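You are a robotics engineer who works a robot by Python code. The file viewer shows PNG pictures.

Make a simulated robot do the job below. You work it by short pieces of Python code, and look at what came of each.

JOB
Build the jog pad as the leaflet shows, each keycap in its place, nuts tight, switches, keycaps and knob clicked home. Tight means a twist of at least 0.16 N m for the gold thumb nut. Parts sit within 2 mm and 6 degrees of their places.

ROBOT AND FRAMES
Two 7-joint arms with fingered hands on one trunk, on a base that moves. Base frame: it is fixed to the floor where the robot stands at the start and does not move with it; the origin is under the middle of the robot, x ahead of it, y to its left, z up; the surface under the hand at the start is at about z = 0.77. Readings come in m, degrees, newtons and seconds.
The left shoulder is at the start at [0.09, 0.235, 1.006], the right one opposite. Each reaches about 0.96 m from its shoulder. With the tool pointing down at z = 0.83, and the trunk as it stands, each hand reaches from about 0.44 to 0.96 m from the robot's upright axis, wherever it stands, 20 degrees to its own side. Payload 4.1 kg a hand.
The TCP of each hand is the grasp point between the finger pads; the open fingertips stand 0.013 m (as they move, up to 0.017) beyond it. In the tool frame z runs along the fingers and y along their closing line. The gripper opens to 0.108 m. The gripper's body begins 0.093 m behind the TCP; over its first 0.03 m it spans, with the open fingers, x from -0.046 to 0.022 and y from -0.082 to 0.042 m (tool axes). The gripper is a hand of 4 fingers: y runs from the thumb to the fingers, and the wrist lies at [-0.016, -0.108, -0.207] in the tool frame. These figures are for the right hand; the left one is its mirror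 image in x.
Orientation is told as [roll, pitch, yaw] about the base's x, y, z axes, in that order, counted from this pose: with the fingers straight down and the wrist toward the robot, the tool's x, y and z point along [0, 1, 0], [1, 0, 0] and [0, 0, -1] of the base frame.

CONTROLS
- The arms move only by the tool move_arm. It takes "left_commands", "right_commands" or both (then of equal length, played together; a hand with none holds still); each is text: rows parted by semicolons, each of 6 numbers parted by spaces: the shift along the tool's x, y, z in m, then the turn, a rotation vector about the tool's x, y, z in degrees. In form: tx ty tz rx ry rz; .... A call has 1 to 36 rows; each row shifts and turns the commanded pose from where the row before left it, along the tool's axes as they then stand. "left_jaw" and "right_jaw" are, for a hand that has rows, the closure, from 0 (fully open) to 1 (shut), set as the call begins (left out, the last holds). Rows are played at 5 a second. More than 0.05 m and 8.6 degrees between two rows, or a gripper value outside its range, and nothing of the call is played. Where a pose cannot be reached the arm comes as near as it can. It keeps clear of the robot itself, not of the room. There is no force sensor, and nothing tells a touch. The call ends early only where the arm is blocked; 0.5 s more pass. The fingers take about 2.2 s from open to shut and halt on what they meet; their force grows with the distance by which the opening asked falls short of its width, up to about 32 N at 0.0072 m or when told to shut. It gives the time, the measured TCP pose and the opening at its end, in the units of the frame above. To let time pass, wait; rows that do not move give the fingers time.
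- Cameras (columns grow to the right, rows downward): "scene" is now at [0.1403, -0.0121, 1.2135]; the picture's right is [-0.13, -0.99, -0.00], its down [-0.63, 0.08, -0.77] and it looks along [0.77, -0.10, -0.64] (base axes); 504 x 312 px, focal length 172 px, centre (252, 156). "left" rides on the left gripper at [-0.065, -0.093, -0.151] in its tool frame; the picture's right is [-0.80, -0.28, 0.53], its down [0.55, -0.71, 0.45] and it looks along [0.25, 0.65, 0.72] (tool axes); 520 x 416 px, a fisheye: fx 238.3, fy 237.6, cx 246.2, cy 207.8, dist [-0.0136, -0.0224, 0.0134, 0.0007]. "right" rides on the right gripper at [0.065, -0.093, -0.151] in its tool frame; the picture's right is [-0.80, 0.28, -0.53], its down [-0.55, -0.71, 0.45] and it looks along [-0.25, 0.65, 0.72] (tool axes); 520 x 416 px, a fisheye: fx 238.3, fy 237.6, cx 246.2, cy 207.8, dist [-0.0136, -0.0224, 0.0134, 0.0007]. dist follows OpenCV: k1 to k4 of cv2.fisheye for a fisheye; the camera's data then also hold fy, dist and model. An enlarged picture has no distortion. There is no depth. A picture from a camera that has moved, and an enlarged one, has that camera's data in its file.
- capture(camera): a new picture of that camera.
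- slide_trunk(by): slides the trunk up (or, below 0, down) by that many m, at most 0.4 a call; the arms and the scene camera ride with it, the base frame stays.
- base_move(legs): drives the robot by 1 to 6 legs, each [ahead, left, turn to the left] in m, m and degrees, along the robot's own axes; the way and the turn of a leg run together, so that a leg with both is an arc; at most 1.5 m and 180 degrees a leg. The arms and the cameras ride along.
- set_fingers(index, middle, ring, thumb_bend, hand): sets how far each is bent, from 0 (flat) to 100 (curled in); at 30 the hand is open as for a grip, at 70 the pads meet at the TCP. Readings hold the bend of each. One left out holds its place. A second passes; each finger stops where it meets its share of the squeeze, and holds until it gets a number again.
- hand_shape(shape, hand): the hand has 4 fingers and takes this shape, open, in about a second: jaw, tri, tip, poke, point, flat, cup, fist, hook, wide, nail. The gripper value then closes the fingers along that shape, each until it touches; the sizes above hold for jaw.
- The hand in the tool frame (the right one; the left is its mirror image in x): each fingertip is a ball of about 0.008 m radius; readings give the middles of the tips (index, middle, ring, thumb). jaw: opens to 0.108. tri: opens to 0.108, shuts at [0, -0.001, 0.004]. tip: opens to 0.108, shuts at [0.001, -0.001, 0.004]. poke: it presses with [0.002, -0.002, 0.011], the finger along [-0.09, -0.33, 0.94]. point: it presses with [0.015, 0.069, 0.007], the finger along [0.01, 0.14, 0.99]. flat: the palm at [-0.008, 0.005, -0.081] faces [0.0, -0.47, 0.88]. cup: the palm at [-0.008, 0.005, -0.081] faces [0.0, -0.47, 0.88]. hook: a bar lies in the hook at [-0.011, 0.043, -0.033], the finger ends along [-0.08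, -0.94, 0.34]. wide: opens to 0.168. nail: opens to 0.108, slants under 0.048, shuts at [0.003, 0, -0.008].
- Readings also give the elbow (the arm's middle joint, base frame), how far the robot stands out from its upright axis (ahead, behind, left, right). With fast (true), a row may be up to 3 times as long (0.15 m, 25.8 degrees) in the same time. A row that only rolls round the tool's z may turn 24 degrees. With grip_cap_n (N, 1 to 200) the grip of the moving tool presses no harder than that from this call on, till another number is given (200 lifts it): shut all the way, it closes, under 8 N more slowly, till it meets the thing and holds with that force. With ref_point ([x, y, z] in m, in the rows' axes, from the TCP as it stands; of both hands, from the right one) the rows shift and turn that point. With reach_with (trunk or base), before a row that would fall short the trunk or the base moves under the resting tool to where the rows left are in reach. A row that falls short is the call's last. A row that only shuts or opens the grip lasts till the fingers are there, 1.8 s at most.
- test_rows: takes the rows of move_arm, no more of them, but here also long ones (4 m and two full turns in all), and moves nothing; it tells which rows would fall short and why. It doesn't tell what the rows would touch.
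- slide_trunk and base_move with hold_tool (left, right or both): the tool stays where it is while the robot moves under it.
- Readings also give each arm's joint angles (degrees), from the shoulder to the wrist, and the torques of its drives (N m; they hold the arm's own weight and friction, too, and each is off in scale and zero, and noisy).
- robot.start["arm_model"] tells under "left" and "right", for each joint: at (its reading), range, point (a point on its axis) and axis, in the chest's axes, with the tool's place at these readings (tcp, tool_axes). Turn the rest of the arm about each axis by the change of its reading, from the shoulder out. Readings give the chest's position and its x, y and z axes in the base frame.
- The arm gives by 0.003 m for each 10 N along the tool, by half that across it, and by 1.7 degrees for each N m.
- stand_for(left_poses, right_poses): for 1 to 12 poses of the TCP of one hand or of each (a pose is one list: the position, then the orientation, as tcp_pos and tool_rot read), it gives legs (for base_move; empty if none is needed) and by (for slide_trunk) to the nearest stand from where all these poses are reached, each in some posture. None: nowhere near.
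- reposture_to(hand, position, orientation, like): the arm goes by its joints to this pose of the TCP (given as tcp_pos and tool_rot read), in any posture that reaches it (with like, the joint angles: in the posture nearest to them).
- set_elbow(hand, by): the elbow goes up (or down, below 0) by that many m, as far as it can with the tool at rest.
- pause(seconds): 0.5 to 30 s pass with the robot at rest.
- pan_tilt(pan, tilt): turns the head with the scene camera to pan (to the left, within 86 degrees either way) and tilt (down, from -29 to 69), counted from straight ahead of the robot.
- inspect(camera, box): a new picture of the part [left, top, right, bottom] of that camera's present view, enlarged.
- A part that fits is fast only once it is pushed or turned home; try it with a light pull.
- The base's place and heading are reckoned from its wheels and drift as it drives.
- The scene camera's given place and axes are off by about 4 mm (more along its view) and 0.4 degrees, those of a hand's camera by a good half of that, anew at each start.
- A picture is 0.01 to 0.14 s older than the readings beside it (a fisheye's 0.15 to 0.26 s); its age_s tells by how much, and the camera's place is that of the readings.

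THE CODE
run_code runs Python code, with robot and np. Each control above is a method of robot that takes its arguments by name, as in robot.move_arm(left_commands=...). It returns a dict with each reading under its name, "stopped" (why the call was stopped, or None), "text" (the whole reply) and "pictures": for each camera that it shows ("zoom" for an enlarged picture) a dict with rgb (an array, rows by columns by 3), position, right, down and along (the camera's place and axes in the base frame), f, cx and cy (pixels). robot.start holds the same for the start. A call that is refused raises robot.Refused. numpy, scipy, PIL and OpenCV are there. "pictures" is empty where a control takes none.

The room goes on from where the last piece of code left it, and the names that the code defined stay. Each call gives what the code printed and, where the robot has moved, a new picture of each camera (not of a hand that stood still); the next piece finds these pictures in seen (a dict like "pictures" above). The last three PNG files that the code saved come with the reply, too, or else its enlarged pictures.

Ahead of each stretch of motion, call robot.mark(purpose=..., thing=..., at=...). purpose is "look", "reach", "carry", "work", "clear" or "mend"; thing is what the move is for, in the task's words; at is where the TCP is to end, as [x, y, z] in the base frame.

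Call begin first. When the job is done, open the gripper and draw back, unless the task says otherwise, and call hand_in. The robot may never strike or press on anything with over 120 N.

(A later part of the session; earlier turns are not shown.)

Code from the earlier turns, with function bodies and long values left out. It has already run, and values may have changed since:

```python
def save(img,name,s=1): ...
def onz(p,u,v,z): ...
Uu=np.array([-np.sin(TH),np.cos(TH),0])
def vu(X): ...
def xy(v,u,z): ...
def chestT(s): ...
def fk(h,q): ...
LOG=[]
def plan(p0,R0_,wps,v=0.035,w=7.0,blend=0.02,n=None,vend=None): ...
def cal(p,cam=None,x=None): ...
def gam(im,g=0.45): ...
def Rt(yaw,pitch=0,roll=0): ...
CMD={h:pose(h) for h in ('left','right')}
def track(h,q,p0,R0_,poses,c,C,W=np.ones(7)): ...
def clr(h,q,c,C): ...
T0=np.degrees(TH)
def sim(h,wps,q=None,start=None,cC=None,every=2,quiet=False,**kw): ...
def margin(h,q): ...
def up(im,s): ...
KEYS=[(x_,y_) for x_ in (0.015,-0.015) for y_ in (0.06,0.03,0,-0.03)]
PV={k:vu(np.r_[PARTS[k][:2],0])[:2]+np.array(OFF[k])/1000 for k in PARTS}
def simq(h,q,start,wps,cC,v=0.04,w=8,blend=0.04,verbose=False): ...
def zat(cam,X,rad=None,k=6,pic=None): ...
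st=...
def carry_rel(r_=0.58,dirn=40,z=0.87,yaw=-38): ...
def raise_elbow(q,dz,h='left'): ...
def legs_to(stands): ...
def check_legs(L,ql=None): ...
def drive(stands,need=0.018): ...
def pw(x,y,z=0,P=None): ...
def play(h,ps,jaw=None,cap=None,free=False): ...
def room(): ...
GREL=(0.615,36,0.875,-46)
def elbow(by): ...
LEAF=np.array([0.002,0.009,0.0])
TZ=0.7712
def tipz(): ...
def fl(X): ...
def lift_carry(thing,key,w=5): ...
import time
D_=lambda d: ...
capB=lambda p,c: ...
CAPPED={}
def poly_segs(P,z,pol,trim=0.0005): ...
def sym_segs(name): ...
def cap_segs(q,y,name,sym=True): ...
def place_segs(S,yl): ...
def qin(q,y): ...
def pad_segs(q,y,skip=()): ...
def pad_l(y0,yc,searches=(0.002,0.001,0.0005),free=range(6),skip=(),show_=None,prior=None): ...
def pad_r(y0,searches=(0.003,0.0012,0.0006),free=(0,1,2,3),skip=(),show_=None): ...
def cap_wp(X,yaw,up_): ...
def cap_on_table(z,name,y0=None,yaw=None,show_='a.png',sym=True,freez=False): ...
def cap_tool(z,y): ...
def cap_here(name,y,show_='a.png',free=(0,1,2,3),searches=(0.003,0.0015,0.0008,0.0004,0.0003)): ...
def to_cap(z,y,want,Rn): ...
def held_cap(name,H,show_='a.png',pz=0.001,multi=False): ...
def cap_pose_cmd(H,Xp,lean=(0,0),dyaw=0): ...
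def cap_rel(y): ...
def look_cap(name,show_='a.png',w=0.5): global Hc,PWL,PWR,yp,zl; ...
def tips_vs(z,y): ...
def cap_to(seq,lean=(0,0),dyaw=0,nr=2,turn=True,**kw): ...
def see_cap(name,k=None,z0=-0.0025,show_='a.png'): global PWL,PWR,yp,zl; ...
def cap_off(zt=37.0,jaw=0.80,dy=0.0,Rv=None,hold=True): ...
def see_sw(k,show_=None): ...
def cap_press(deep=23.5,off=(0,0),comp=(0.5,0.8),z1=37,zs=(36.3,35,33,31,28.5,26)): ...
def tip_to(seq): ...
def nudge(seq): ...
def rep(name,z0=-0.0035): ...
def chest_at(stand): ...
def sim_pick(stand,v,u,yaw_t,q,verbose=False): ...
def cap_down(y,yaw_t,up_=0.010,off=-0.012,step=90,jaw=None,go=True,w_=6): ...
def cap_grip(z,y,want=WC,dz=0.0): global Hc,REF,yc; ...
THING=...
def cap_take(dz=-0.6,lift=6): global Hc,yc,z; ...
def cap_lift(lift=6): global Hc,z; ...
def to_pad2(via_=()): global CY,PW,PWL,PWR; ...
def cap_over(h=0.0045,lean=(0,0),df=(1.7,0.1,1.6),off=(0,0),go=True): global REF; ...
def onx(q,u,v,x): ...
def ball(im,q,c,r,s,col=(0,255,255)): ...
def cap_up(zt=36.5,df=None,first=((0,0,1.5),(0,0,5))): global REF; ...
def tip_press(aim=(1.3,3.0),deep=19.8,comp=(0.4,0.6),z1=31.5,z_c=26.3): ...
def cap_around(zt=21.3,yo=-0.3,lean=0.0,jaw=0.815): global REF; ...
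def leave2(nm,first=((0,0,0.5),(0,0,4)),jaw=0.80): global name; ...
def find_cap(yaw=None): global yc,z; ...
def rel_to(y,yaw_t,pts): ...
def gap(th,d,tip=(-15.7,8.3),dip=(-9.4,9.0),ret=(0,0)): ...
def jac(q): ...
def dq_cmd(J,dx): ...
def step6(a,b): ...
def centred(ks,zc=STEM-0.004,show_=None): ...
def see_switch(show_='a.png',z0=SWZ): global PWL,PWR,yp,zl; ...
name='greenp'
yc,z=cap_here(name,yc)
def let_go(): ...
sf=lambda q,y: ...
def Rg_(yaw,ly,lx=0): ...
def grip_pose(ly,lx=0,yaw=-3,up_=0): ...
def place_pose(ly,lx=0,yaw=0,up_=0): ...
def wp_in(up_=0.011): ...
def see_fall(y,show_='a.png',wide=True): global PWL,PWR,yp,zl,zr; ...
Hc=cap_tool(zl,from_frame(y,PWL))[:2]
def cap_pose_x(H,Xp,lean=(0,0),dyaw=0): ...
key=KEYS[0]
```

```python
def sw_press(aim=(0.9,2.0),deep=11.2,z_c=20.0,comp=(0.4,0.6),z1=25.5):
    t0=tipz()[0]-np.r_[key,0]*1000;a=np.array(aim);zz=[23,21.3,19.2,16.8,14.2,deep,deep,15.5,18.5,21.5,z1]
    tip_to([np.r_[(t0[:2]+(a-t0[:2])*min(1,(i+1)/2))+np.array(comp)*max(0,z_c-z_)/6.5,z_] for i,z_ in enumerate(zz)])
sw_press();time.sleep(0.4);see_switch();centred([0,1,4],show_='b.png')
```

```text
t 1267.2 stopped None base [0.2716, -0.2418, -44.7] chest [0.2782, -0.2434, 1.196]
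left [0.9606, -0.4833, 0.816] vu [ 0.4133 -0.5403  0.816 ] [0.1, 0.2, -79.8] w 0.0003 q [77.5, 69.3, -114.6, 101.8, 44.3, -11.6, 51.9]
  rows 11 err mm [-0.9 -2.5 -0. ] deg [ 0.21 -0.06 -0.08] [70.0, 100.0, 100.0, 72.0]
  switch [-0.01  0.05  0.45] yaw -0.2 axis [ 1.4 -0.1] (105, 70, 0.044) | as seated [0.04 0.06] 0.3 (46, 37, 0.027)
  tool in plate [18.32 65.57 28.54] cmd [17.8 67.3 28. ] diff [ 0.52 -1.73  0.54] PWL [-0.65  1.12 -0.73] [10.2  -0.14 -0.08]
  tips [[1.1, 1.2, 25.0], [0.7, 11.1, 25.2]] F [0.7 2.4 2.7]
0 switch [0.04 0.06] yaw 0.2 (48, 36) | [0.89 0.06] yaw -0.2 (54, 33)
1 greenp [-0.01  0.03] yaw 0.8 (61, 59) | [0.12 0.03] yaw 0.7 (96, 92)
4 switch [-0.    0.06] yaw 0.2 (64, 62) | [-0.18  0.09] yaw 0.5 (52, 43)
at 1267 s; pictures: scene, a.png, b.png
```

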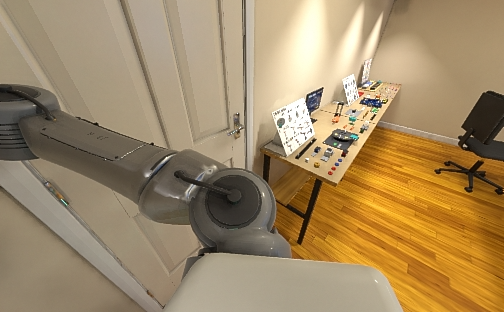

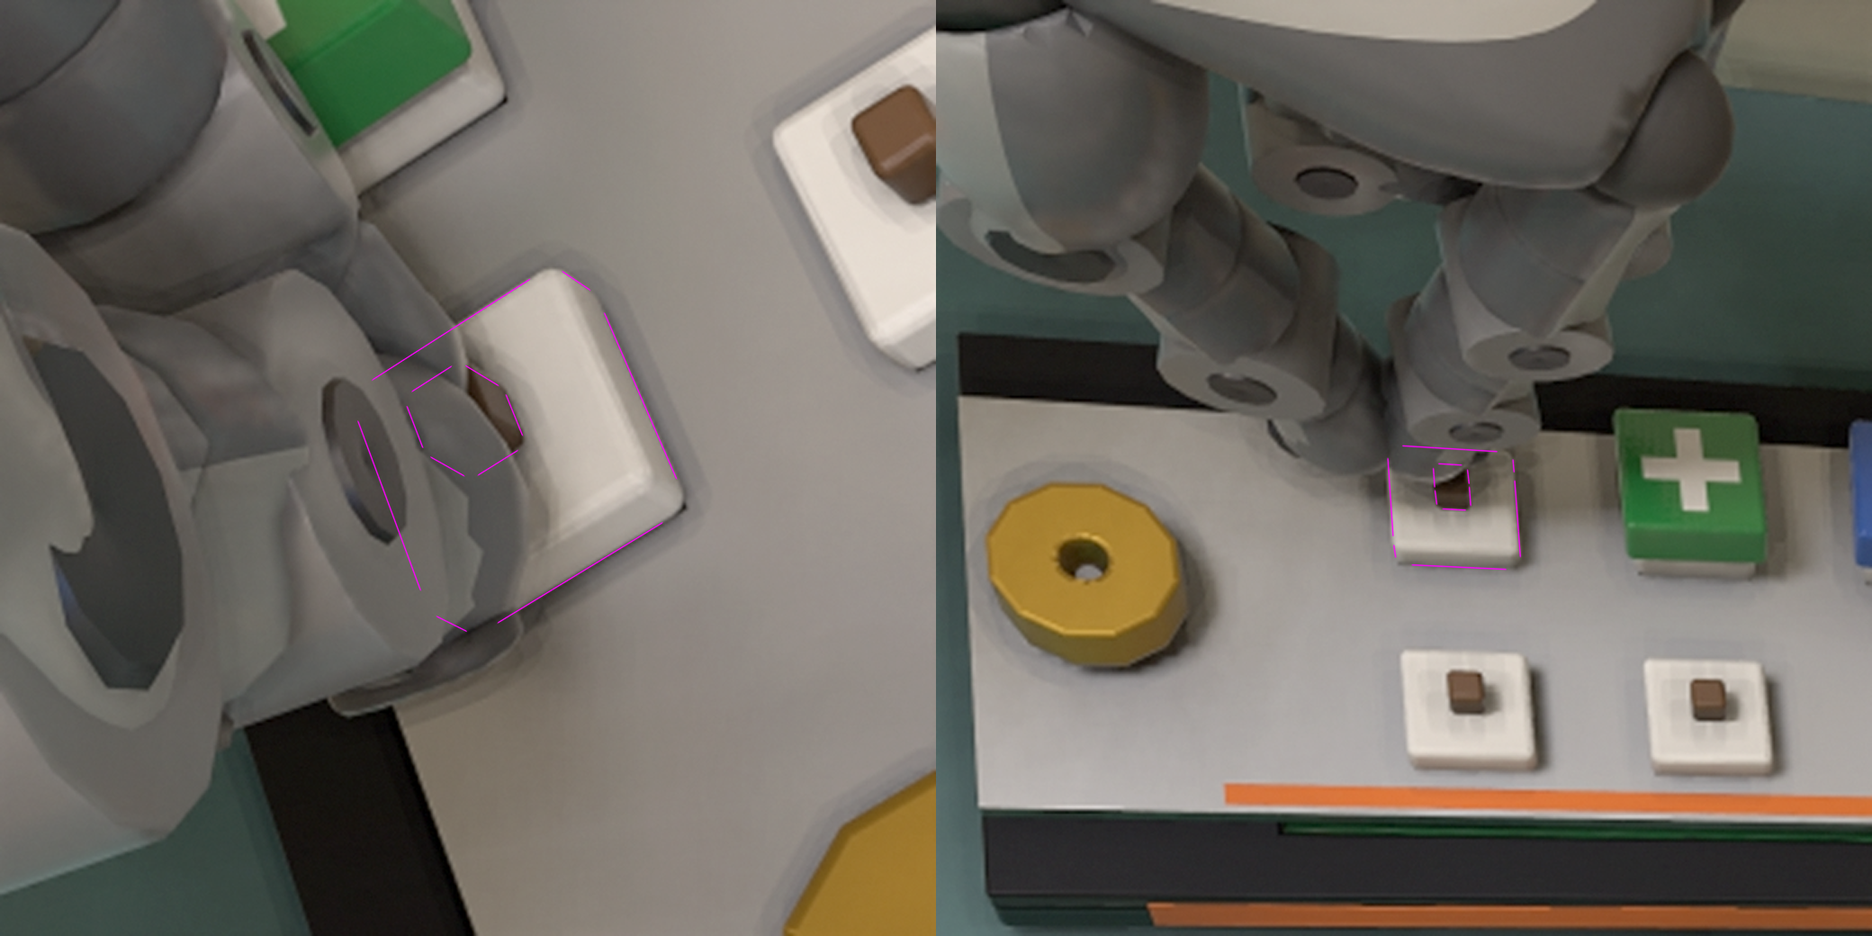

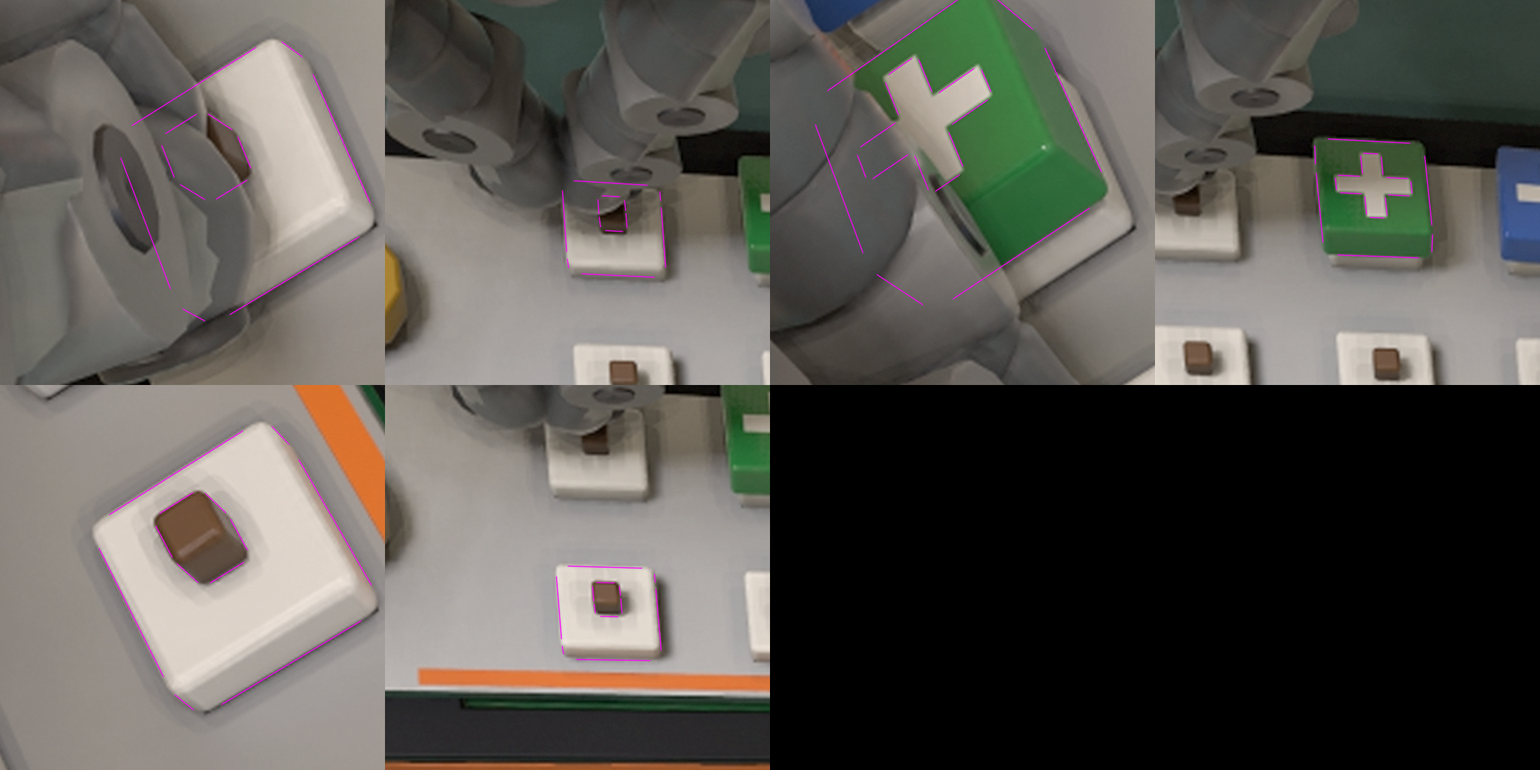

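```python
name='redp';key=KEYS[0]
z=zat('right',xy(*PV[name],TZ+0.005),0.05);save(up(gam(z['rgb'],0.75),2),'a.png')
p,R=CMD['left'];Rr=Rt(T0-110);X=xy(*PV[name],0.784)
for via in ((0.36,-0.33,0.86),(0.37,-0.27,0.86)):
    w=[(p+[0,0,0.028],R),(xy(*via),Rt(T0-100)),(X+[0,0,0.06]+Uu*0.015,Rr)]
    q1,e=sim('left',w,v=0.04,w=6,blend=0.03,every=2)
    sim('left',[(X+[0,0,0.02],Rr),(X,Rr)],q=q1,start=e,v=0.04,w=6,blend=0.02)
```

```text
0 [ 0.414 -0.536  0.831] [  80   70 -116  104   46  -12   51] ((0.048, 'back'), (0.031, 'back'), (0.042, 'back')) 
2 [ 0.399 -0.478  0.849] [  83   79 -120  113   44  -10   48] ((0.054, 'back'), (0.04, 'back'), (0.054, 'back')) 
4 [ 0.38  -0.406  0.854] [  85   88 -126  121   41   -7   41] ((0.067, 'back'), (0.051, 'back'), (0.061, 'leaf')) 
6 [ 0.359 -0.335  0.859] [  96   96 -143  127   42   -2   31] ((0.089, 'back'), (0.065, 'back'), (0.064, 'leaf')) 
8 [ 0.304 -0.287  0.852] [  92  103 -145  135   36   -4   25] ((0.1, 'leaf'), (0.098, 'leaf'), (0.051, 'g1')) 
10 [ 0.254 -0.249  0.845] [  82  108 -142  141   22   -5   27] ((0.129, 'leaf'), (0.1, 'leaf'), (0.035, 'leaf')) 
11 [ 0.245 -0.242  0.844] [  79  109 -141  141   17   -4   30] ((0.131, 'back'), (0.099, 'leaf'), (0.029, 'leaf')) 
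rows 12 worst (0.029, 'leaf', 2, 11) end [  79  109 -141  141   17   -4   30] 
0 [ 0.245 -0.246  0.833] [  52  107 -114  137   -1   -2   49] ((0.124, 'back'), (0.091, 'leaf'), (0.033, 'leaf')) 
2 [ 0.245 -0.257  0.792] [ 30 100 -92 132  -7  -3  55] ((0.109, 'back'), (0.085, 'leaf'), (0.045, 'g1')) 
3 [ 0.245 -0.257  0.784] [ 28  99 -90 131  -7  -3  55] ((0.107, 'back'), (0.087, 'leaf'), (0.045, 'g1')) 
rows 4 worst (0.033, 'leaf', 2, 0) end [ 28  99 -90 131  -7  -3  55] 
0 [ 0.414 -0.536  0.831] [  80   70 -116  104   46  -12   51] ((0.048, 'back'), (0.031, 'back'), (0.042, 'back')) 
2 [ 0.404 -0.477  0.848] [  82   79 -120  112   44  -10   48] ((0.053, 'back'), (0.035, 'back'), (0.049, 'back')) 
4 [ 0.392 -0.404  0.852] [  84   88 -126  119   42   -6   42] ((0.065, 'back'), (0.042, 'back'), (0.057, 'back')) 
6 [ 0.38  -0.331  0.856] [  96   96 -145  124   43   -1   32] ((0.084, 'back'), (0.049, 'back'), (0.064, 'back')) 
8 [ 0.352 -0.267  0.858] [ 103  107 -146  133   90  -11  -22] ((0.105, 'leaf'), (0.063, 'chart'), (0.085, 'chart')) 
10 [ 0.281 -0.25   0.849] [  92  109 -146  141   51   -8    4] ((0.113, 'leaf'), (0.108, 'chart'), (0.057, 'leaf')) 
12 [ 0.245 -0.242  0.844] [  81  109 -143  141   16   -4   31] ((0.131, 'back'), (0.098, 'leaf'), (0.029, 'leaf')) 
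rows 13 worst (0.029, 'leaf', 2, 12) end [  81  109 -143  141   16   -4   31] 
0 [ 0.245 -0.246  0.833] [  52  107 -114  137   -1   -1   49] ((0.124, 'back'), (0.091, 'leaf'), (0.033, 'leaf')) 
2 [ 0.245 -0.257  0.792] [ 30 100 -92 132  -7  -3  55] ((0.109, 'back'), (0.085, 'leaf'), (0.045, 'g1')) 
3 [ 0.245 -0.257  0.784] [ 28  99 -90 131  -8  -3  55] ((0.107, 'back'), (0.087, 'leaf'), (0.045, 'g1')) 
rows 4 worst (0.033, 'leaf', 2, 0) end [ 28  99 -90 131  -8  -3  55]
at 1267 s; pictures: a.png
```

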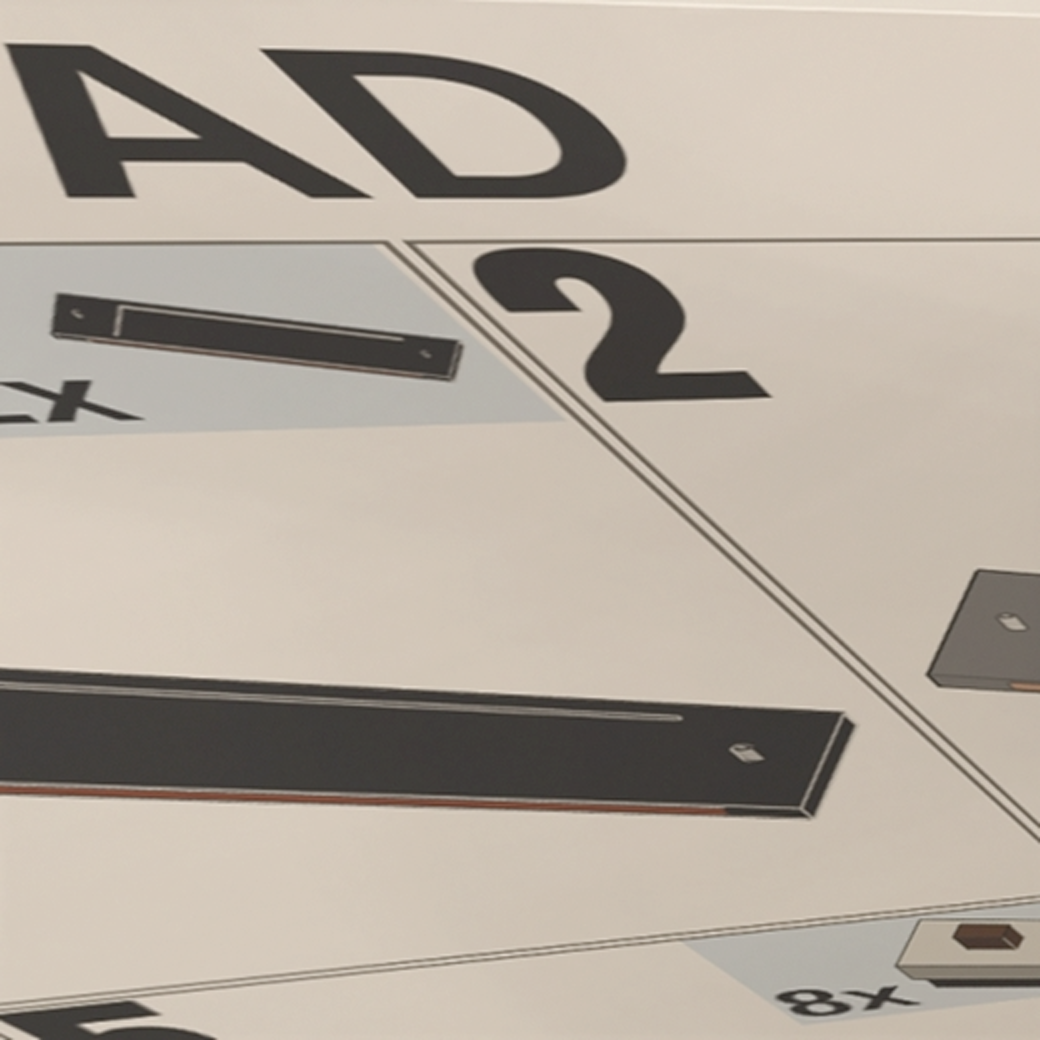

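```python
c_,C_=chestT(st);c_=c_+np.array([0.0025,0.0007,-0.0036]);q0=np.array(st['left_joint angles']);print('elbow z',(C_@fk('left',q0)[2][3]+c_)[2])
w=[(p+[0,0,0.028],R),(xy(0.36,-0.33,0.86),Rt(T0-100)),(X+[0,0,0.06]+Uu*0.015,Rr)]
for dz in (-0.03,-0.06,-0.09,-0.12,-0.15,-0.18):
    qe=raise_elbow(q0,dz);ps=plan(*CMD['left'],w+[(X,Rr)],v=0.04,w=6,blend=0.03);o=track('left',qe,None,None,ps,c_,C_);Q=np.array([x for x,_ in o])
    print(dz,np.round(qe).astype(int),'end',np.round(Q[-1]).astype(int),'min|q6|',np.abs(Q[:,5]).min().round(),'margin',min(margin('left',x) for x in Q).round(),[min(clr('left',x,c_,C_)[j] for x in Q) for j in range(3)])
```

```text
elbow z 1.22608010169286
-0.03 [  69   71 -100  103   55  -20   37] end [ 26  99 -89 132  -3  -4  50] min|q6| 3.0 margin 2.0 [(0.051, 'back'), (0.033, 'back'), (0.038, 'leaf')]
-0.06 [ 60  70 -86 104  60 -27  28] end [ 23  99 -85 133   5  -6  42] min|q6| 5.0 margin 1.0 [(0.053, 'back'), (0.036, 'back'), (0.038, 'leaf')]
-0.09 [ 53  69 -75 104  61 -32  23] end [ 18  98 -79 135  15  -8  33] min|q6| 6.0 margin 1.0 [(0.056, 'chart'), (0.037, 'back'), (0.038, 'leaf')]
-0.12 [ 47  67 -66 104  62 -37  19] end [ 11  98 -71 137  24 -10  24] min|q6| 8.0 margin 1.0 [(0.054, 'chart'), (0.038, 'back'), (0.038, 'leaf')]
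-0.15 [ 47  67 -66 104  62 -37  19] end [ 11  98 -71 137  24 -10  24] min|q6| 8.0 margin 1.0 [(0.054, 'chart'), (0.038, 'back'), (0.038, 'leaf')]
-0.18 [ 47  67 -66 104  62 -37  19] end [ 11  98 -71 137  24 -10  24] min|q6| 8.0 margin 1.0 [(0.054, 'chart'), (0.038, 'back'), (0.038, 'leaf')]
at 1267 s; pictures: none, as the robot has not moved
```

```python
qe=raise_elbow(raise_elbow(q0,-0.11),-0.10);print(np.round(qe),clr('left',qe,c_,C_))
p,R=CMD['left'];q1,e=simq('left',qe,CMD['left'],[(np.r_[p[:2],0.842],R),carry_rel(*GREL)],(c_,C_),v=0.04,w=6,blend=0.02)
for S in ((-0.335,-0.085,-53),(-0.32,-0.10,-53),(-0.345,-0.12,-50)):
    print(S,check_legs(legs_to([S]),q1));sim_pick(S,*PV[name],-110,q1)
```

```text
[ 31.  56. -37. 103.  59. -56.   6.] ((0.063, 'chart'), (0.041, 'back'), (0.041, 'back'))
  n 7 worst (0.036, 'leaf', 2, 6) margin 15 maxstep 6 end [ 10  80 -24 129  73 -48   0] 
base clearance {'left': (0.022, 'leaf', 0, 1.0), 'right': (0.091, 'leaf', 0, 0.0)}
(-0.335, -0.085, -53) 0.022
  n 6 worst (0.02, 'leaf', 2, 1) margin 15 maxstep 7 end [  9  73 -32 121  77 -45 -21] 
  n 6 worst (0.022, 'leaf', 2, 5) margin 15 maxstep 7 end [ 10  81 -24 129  73 -47   0] 
base clearance {'left': (0.025, 'leaf', 0, 0.3), 'right': (0.091, 'leaf', 0, 0.0)}
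(-0.32, -0.1, -53) 0.025
  n 6 worst (0.022, 'leaf', 2, 2) margin 14 maxstep 6 end [  6  75 -31 124  75 -43 -19] 
  n 6 worst (0.029, 'leaf', 2, 5) margin 15 maxstep 6 end [ 10  80 -24 129  73 -48   0] 
base clearance {'left': (0.02, 'leaf', 0, 1.0), 'right': (0.091, 'leaf', 0, 0.0)}
(-0.345, -0.12, -50) 0.02
  n 6 worst (0.02, 'leaf', 2, 1) margin 15 maxstep 8 end [ 10  74 -32 120  81 -46 -27] 
  n 6 worst (0.02, 'leaf', 2, 5) margin 15 maxstep 8 end [ 10  81 -25 129  73 -47   0]
at 1267 s; pictures: none, as the robot has not moved
```

```python
S=(-0.325,-0.07,-53);print(check_legs(legs_to([S]),q1));sim_pick(S,*PV[name],-110,q1)
robot.mark(purpose='reach',thing=THING[name],at=fl(xy(*PV[name],0.784)))
elbow(-0.21)
```

```text
base clearance {'left': (0.028, 'leaf', 0, 0.2), 'right': (0.091, 'leaf', 0, 0.0)}
0.028
  n 6 worst (0.022, 'leaf', 2, 2) margin 15 maxstep 5 end [ 11  71 -33 122  74 -46 -18] 
  n 6 worst (0.032, 'leaf', 2, 5) margin 15 maxstep 6 end [ 10  80 -24 129  73 -48   0] 
t 1269.3 stopped None base [0.2716, -0.2418, -44.7] chest [0.2781, -0.2432, 1.1965]
left [0.9619, -0.4818, 0.8144] vu [ 0.4148 -0.539   0.8144] [0.0, 0.2, -79.8] w 0.0003 q [30.6, 55.3, -36.7, 102.6, 58.6, -56.1, 5.6]
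(0.04, 'back')
at 1269 s; pictures: scene
```

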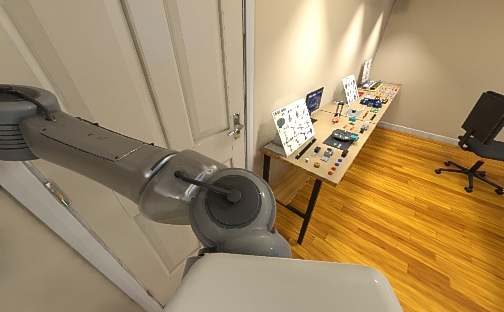

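```python
leave2('redp',first=(),jaw=0.76);drive([S]);find_cap();print(room())
```

```text
rows 7 worst (0.036, 'leaf', 2, 6) end [  9  79 -23 129  73 -49  -1] 
t 1271.3 stopped None base [0.2716, -0.2418, -44.7] chest [0.2781, -0.2422, 1.1976]
left [0.8793, -0.3371, 0.8751] vu [ 0.3524 -0.3845  0.8751] [0.3, 0.2, -90.8] w 0.0252 q [8.7, 78.5, -22.6, 129.0, 72.8, -49.4, -1.3]
  rows 7 err mm [-0.2 -2.3  0.1] deg [ 0.2 -0.3 -0.1] [61.0, 93.0, 95.0, 61.0]
(0.036, 'leaf')
base clearance {'left': (0.029, 'leaf', 0, 0.2), 'right': (0.09, 'leaf', 0, 0.0)}
t 1273.3 stopped None base [0.1655, -0.1167, -45.6] chest [0.1727, -0.1174, 1.1984]
left [0.7726, -0.2179, 0.8748] vu [ 0.2628 -0.252   0.8748] [0.1, 0.4, -91.4] w 0.0252 q [8.7, 78.5, -22.6, 128.8, 72.9, -49.5, -1.3]
sfit [  0.7559  -0.2183   0.7712 -12.7816   0.       0.    ] (96, 96, 0.056)
[ 0.2461 -0.2502  0.7712] -20.515697707846726 (96, 96, 0.056)
(0.034, 'leaf')
at 1273 s; pictures: scene, right, left, a.png
```

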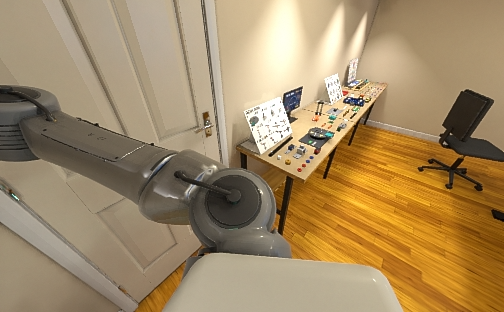

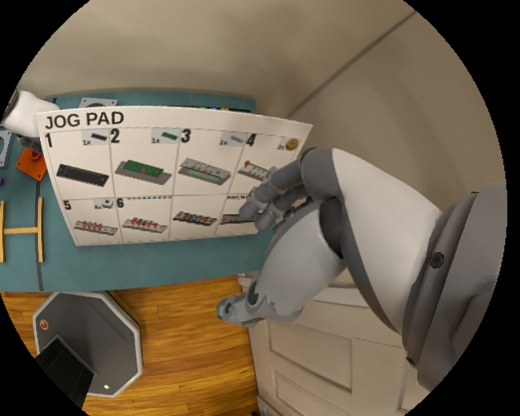

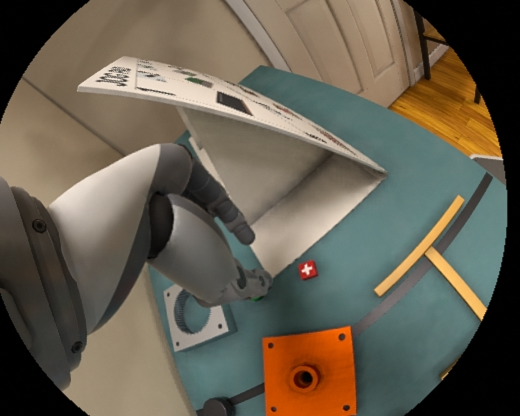

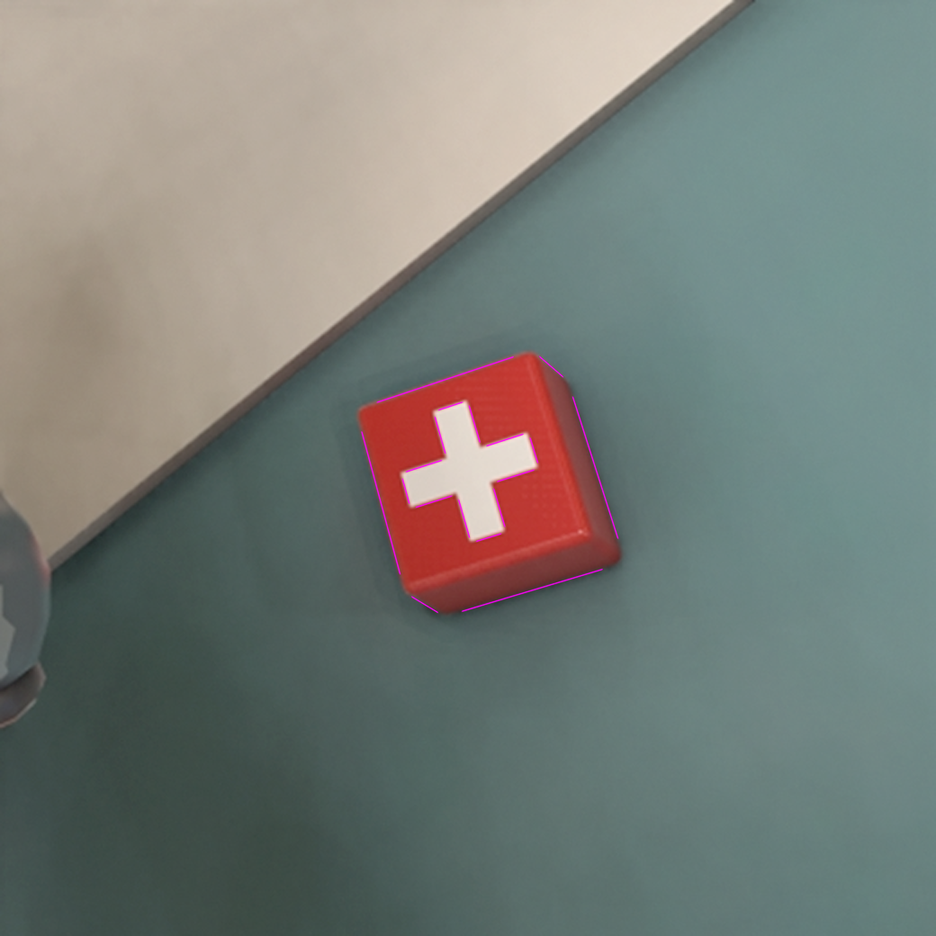

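```python
q=cal(z);s=z['rgb'].shape[1]/936
for a_,b_ in (((60,570),(55,558)),((400,292),(395,278)),((752,2),(735,0))):
    X1=onz(q,a_[0]*s,a_[1]*s,TZ);print('foot',np.round(vu(X1),4),'rel',np.round((vu(X1)-vu(yc[:3]))[:2]*1000,1),[np.round((vu(onz(q,b_[0]*s,b_[1]*s,TZ+h))-vu(yc[:3]))[:2]*1000,1) for h in (0.002,0.003,0.004)])
L=seen['left']
for px in ((385,175),(271,283)): print(np.round(vu(onz(L,*px,TZ)),4))
print('top corner',np.round(vu(onz(L,78,90,1.036)),4),LEAF)
print('orange',np.round(vu(onz(L,351,327,TZ+0.005)),4),np.round(vu(onz(L,263,338,TZ+0.005)),4),np.round(vu(onz(L,305,378,TZ+0.025)),4))
cap_down(yc,-110,off=0,go=False)
```

```text
foot [ 0.2864 -0.2719  0.7712] rel [ 40.3 -21.7] [array([ 39.5, -22.1]), array([ 39.3, -21.6]), array([ 39. , -21.1])]
foot [ 0.2424 -0.2722  0.7712] rel [ -3.8 -22. ] [array([ -4.4, -22.5]), array([ -4.5, -22. ]), array([ -4.6, -21.5])]
foot [ 0.1986 -0.2727  0.7712] rel [-47.5 -22.5] [array([-46.4, -22.8]), array([-46.3, -22.3]), array([-46.2, -21.8])]
[ 0.0973 -0.277   0.7712]
[ 0.2899 -0.2692  0.7712]
top corner [ 0.2511 -0.2866  1.036 ] [0.002 0.009 0.   ]
orange [ 0.2418 -0.169   0.7762] [ 0.3307 -0.2149  0.7762] [ 0.3033 -0.1486  0.7962]
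rows 5 worst (0.031, 'leaf', 2, 0) end [ 10  72 -30 122  75 -48 -19]
at 1273 s; pictures: none, as the robot has not moved
```

```python
cap_down(yc,-110,off=0,jaw=0.80);time.sleep(0.6);yc,z=cap_here(name,yc);print(st['left_fingertips'],room())
```

```text
rows 5 worst (0.031, 'leaf', 2, 0) end [ 10  72 -30 122  75 -48 -19] 
t 1275.1 stopped None base [0.1656, -0.1168, -45.6] chest [0.1727, -0.1174, 1.1984]
left [0.7564, -0.2179, 0.7942] vu [ 0.2467 -0.2498  0.7942] [0.0, -0.3, -102.8] w 0.0215 q [9.1, 72.2, -29.9, 122.2, 76.0, -47.0, -20.4]
  rows 5 err mm [0.6 0.9 0.1] deg [-0.29  0.07 -0.02] [62.0, 93.0, 95.0, 62.0]
sfit [  0.7543  -0.2167   0.7712 -12.9194   0.       0.    ] (81, 81, 0.019)
  top in tool: by size [-0.7 -0.5 13.6] by table [-0.6 -0.4 13.8] yaw -0.2 (81, 81, 0.015) cmd z-TZ 22.9
[[-0.0009, 0.0178, 0.0038], [0.0094, -0.0043, -0.051], [0.027, -0.0083, -0.0603], [0.0011, -0.0198, 0.003]] (0.055, 'leaf')
at 1275 s; pictures: scene, left, a.png
```

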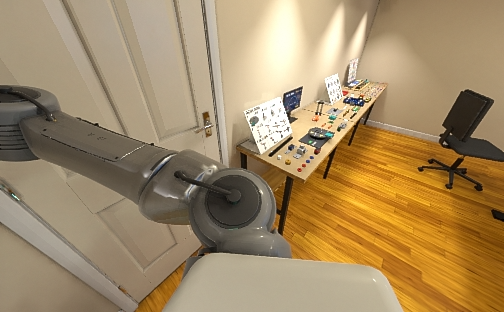

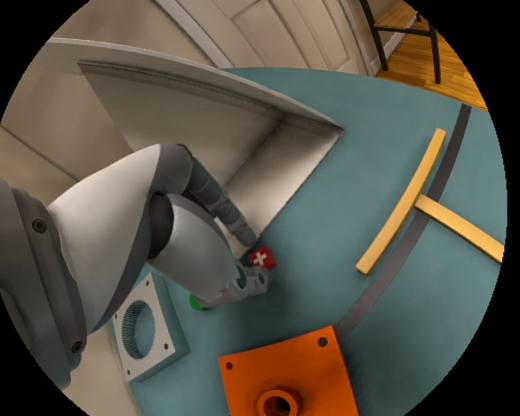

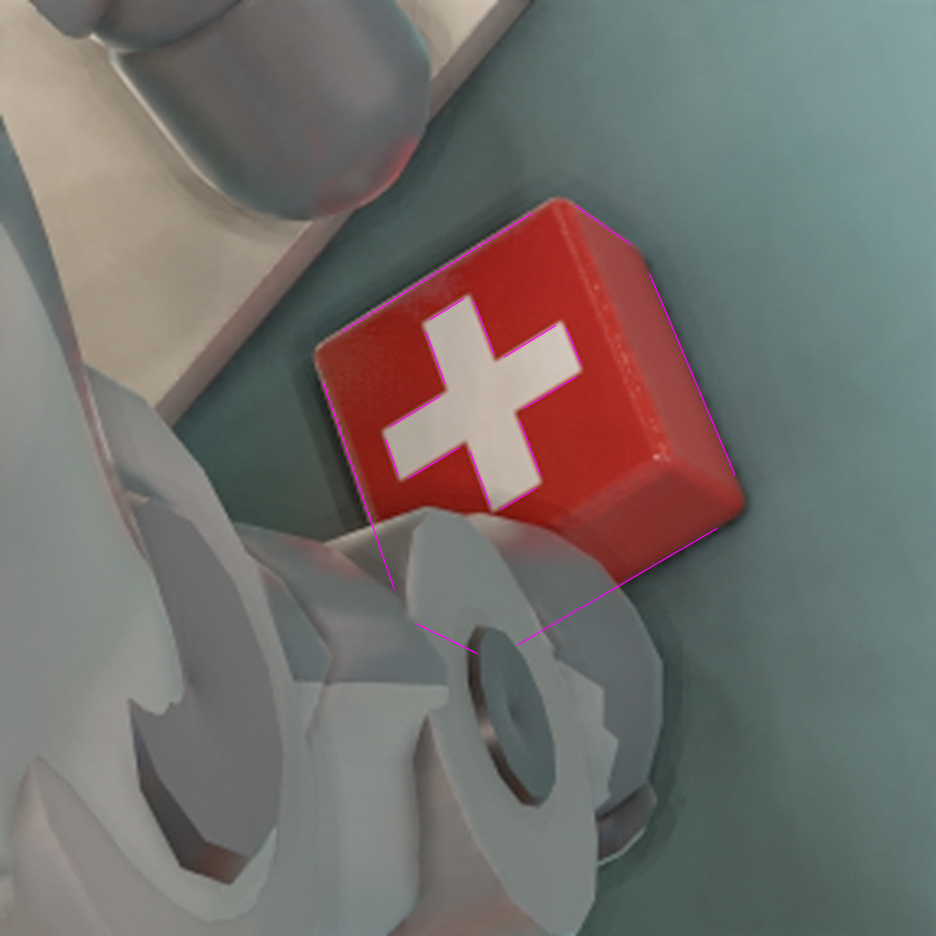

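```python
z=cap_grip(z,yc,want=np.array([0,-0.0002,0.003]),dz=0.0)
```

```text
step [ -0.6   0.4 -10.7] turn -0.2
t 1276.2 stopped None base [0.1656, -0.1168, -45.6] chest [0.1727, -0.1174, 1.1984]
left [0.7558, -0.2178, 0.784] vu [ 0.2461 -0.2496  0.784 ] [0.0, -0.3, -102.8] w 0.0215 q [8.9, 71.1, -30.7, 121.3, 75.2, -46.7, -20.9]
  rows 4 err mm [0.6 0.6 0.6] deg [-0.29  0.07  0.14] [62.0, 93.0, 95.0, 62.0]
sfit [  0.756   -0.2184   0.7712 -12.8713   0.       0.    ] (83, 76, 0.037)
  top in tool: by size [0.4 0.1 4.1] by table [ 0.1 -0.3  3.4] yaw -0.3 (83, 78, 0.019) cmd z-TZ 12.2
  tips [[-1.1, -17.9, 9.9], [0.7, 19.7, 10.7]] F [-0.3 -0.2 -0.2]
at 1276 s; pictures: scene, left, a.png
```

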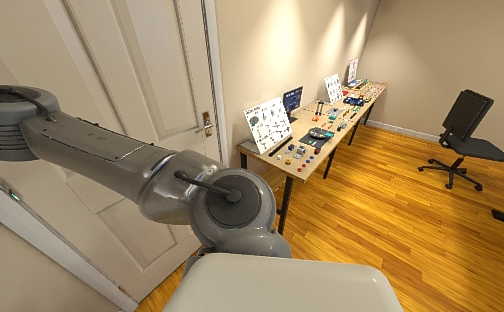

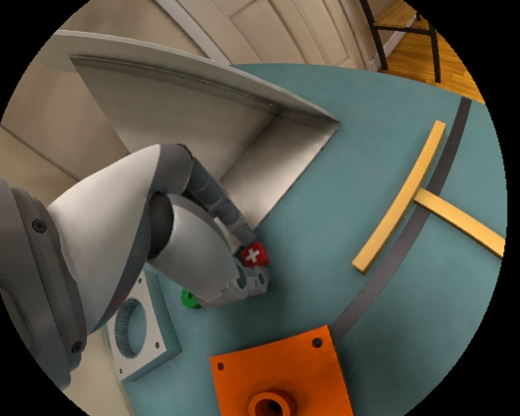

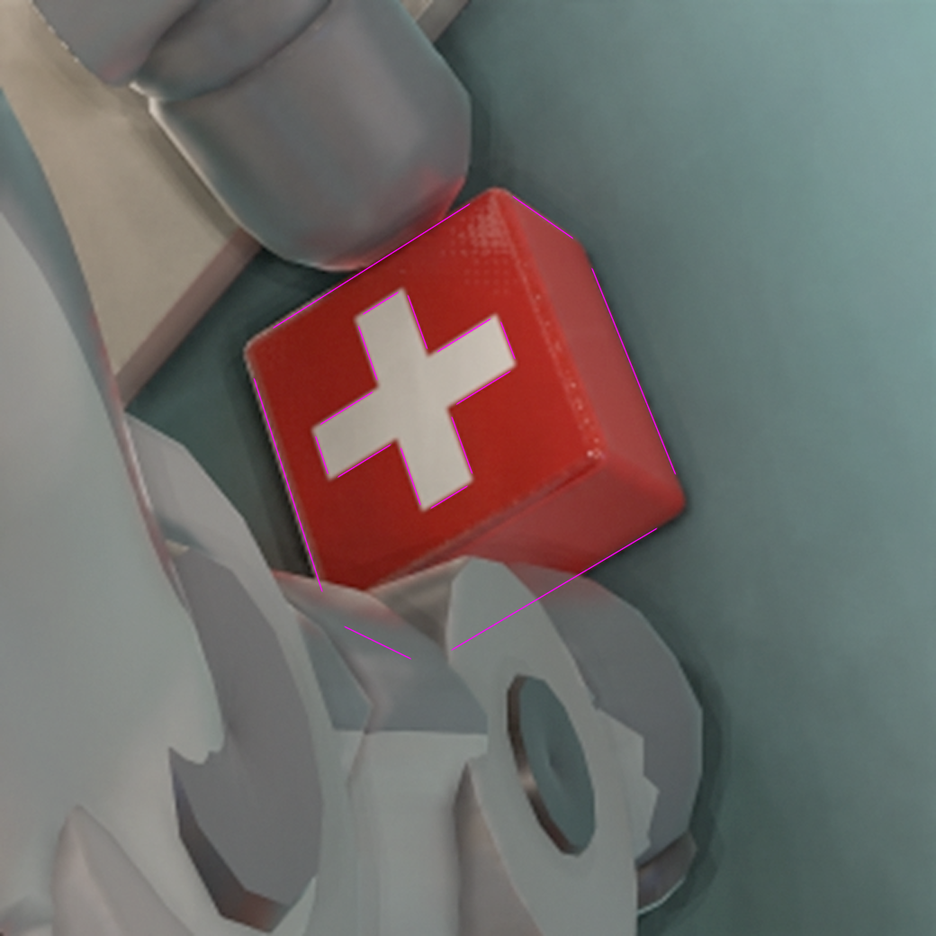

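```python
cap_take(dz=-1.2)
```

```text
t 1277.7 stopped None base [0.1656, -0.1168, -45.6] chest [0.1724, -0.1173, 1.1984]
left [0.7556, -0.2174, 0.7837] vu [ 0.246  -0.2492  0.7837] [0.1, -0.3, -102.8] w 0.0121 q [8.8, 71.1, -30.6, 121.3, 75.2, -46.5, -21.0]
  rows 5 err mm [0.4 1.  1.5] deg [-0.31 -0.03  0.14] [65.0, 98.0, 100.0, 64.0]
[-0.0007, 0.0126, 0.005] [-0.0003, -0.0171, 0.0024] F [-0.2 -0.1  2.7]
sfit [  0.7529  -0.2191   0.7712 -15.4333   0.       0.    ] (31, 22, 0.089)
  top in tool: by size [-0.4  5.   3.3] by table [-1.4  3.7  1. ] yaw -1.1 (32, 26, 0.024) cmd z-TZ 11.0
  tips [[0.3, -8.1, 7.3], [0.1, 21.6, 9.9]]
at 1278 s; pictures: scene, left, a.png
```

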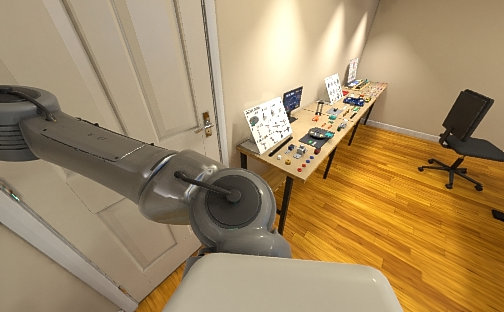

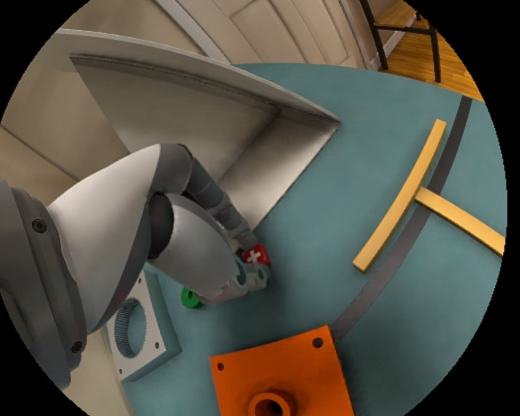

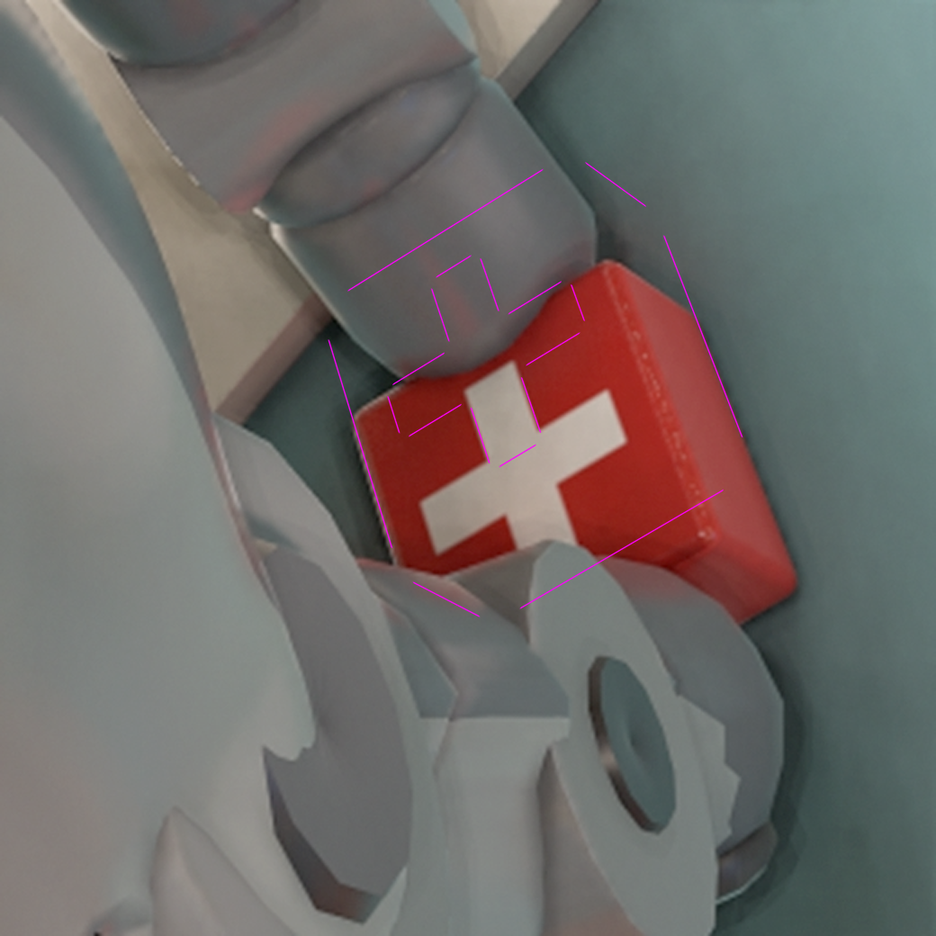

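```python
Hc=(np.array([-0.3,-2.3,2.8])/1000,Hc[1]);y_,Hc,z=held_cap(name,Hc,pz=0.0005,multi=True);print('  tips',tips_vs(z,y_),'above table %.1f'%((y_[2]-TZ)*1000),np.round(y_[3:],1))
```

```text
top in tool [-0.3 -2.3  3.1] yaw -1.0 axis in tool [0.5 0.6] (71, 67, 0.02) tips [[-0.7, 12.6, 5.0], [-0.3, -17.1, 2.4]]
  tips [[-0.1, -14.9, 8.1], [-0.2, 14.8, 10.5]] above table -2.1 [-13.8   0.5   0.5]
at 1278 s; pictures: a.png
```

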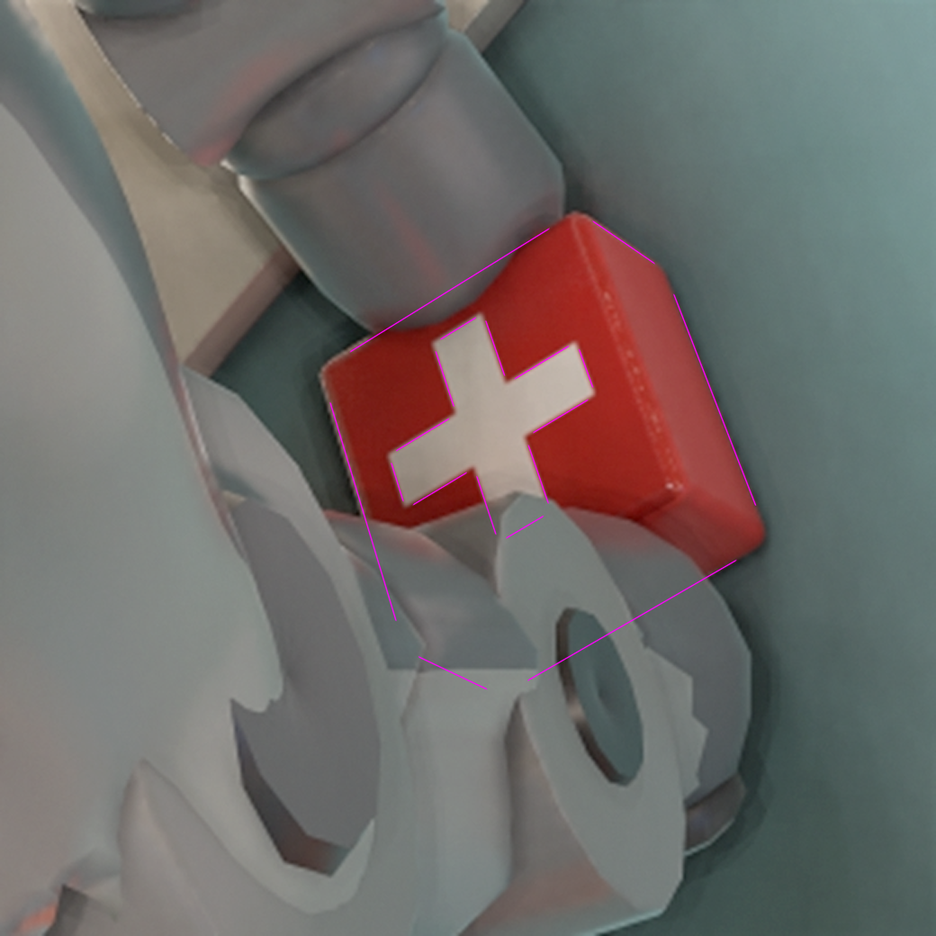

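```python
p0,R0=CMD['left'];robot.mark(purpose='carry',thing=THING[name],at=fl(pw(*key,0.022)))
play('left',[(p0+[0,0,d/1000],R0) for d in (1.5,3.5,6)]);time.sleep(0.5)
y_,Hc,z=held_cap(name,Hc,pz=0.0004);print('  tips',tips_vs(z,y_),'above table %.1f'%((y_[2]-TZ)*1000))
```

```text
t 1278.7 stopped None base [0.1656, -0.1168, -45.6] chest [0.1727, -0.1173, 1.1984]
left [0.7546, -0.2172, 0.7894] vu [ 0.245  -0.2489  0.7894] [0.0, -0.2, -102.9] w 0.012 q [8.9, 71.7, -30.3, 121.9, 75.4, -46.8, -20.6]
  rows 3 err mm [-0.6  1.2  1.2] deg [-0.19  0.04  0.04] [65.0, 99.0, 100.0, 64.0]
  top in tool [-0.4 -2.4  3.2] yaw -1.0 axis in tool [0.3 0.9] (71, 67, 0.014) tips [[-0.7, 12.6, 5.0], [-0.3, -17.1, 2.4]]
  tips [[-0.1, -15.0, 8.3], [-0.2, 14.7, 10.4]] above table 4.1
at 1279 s; pictures: scene, left, a.png
```

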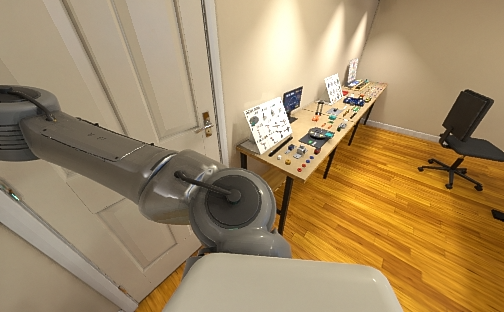

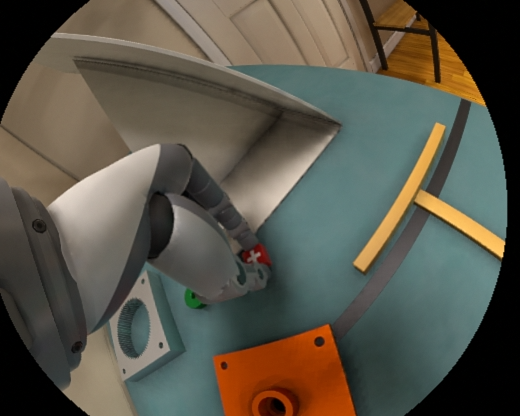

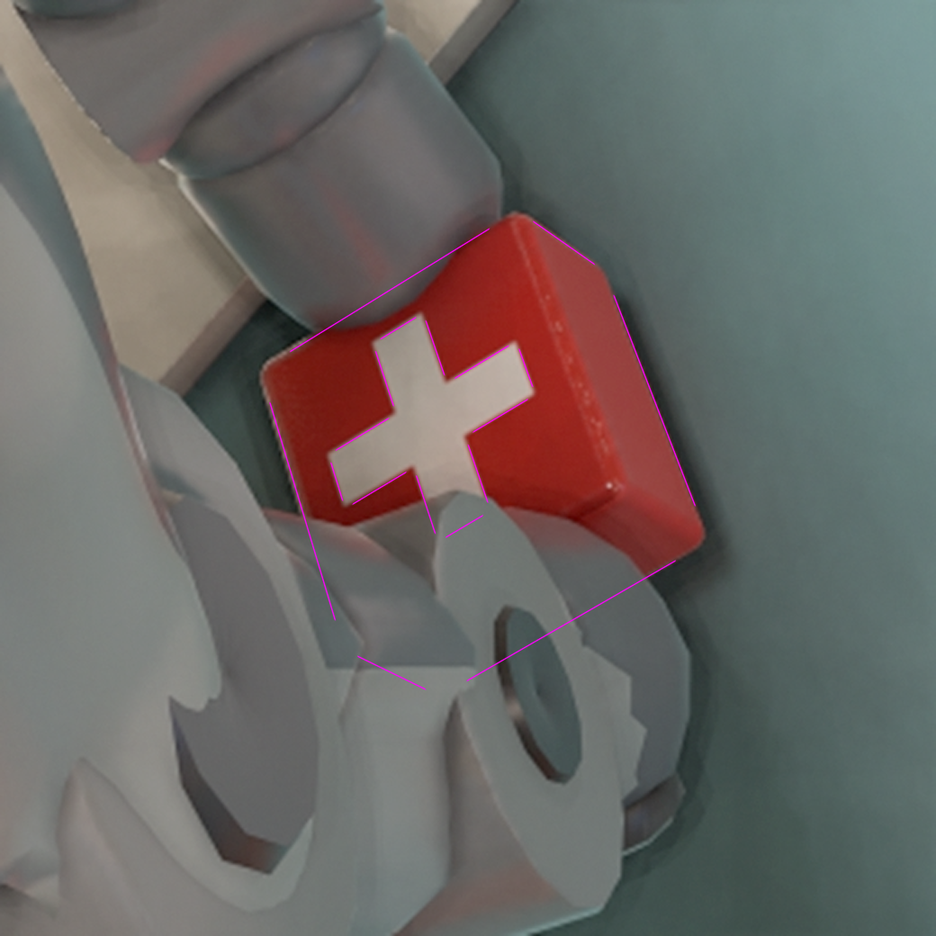

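```python
lift_carry(THING[name],key);print(room());to_pad2();y_,Hc,z=held_cap(name,Hc,pz=0.0003);cap_over(h=0.0045,lean=(0,14),df=(0.5,-1.2,1.2),off=(0,1.0),go=False)
```

```text
rows 5 worst (0.03, 'leaf', 2, 4) end [ 10  78 -23 129  73 -50  -1] 
t 1280.1 stopped None base [0.1656, -0.1168, -45.6] chest [0.1727, -0.1173, 1.1984]
left [0.7725, -0.2179, 0.8762] vu [ 0.2627 -0.252   0.8762] [-0.1, -0.1, -91.8] w 0.012 q [8.7, 79.0, -22.7, 128.8, 73.7, -48.8, -1.9]
  rows 5 err mm [0.5 1.5 1.2] deg [-0.1  0.1 -0.2] [65.0, 99.0, 100.0, 64.0]
(0.033, 'leaf')
base clearance {'left': (0.031, 'leaf', 0, 0.8), 'right': (0.09, 'leaf', 0, 1.0)}
t 1282.1 stopped None base [0.2778, -0.2405, -45.1] chest [0.283, -0.2449, 1.1971]
left [0.8823, -0.3416, 0.8759] vu [ 0.3548 -0.3893  0.8759] [-0.1, -0.1, -91.5] w 0.012 q [8.8, 78.9, -22.7, 128.7, 73.8, -48.8, -2.1]
moved [ 0.4 -0.4 -3.1 -0.1] (1467, 953, 0.103)
anchor [ 0.4793 -0.0028  0.    ] 7.59
  top in tool [-0.4 -2.5  2.9] yaw -1.0 axis in tool [0.2 0.8] (73, 67, 0.021) tips [[-0.7, 12.6, 5.0], [-0.3, -17.1, 2.4]]
rows 8 worst (0.043, 'leaf', 2, 0) end [ 20  54 -29 107  53 -42   4]
at 1282 s; pictures: scene, right, left, b.png, a.png
```

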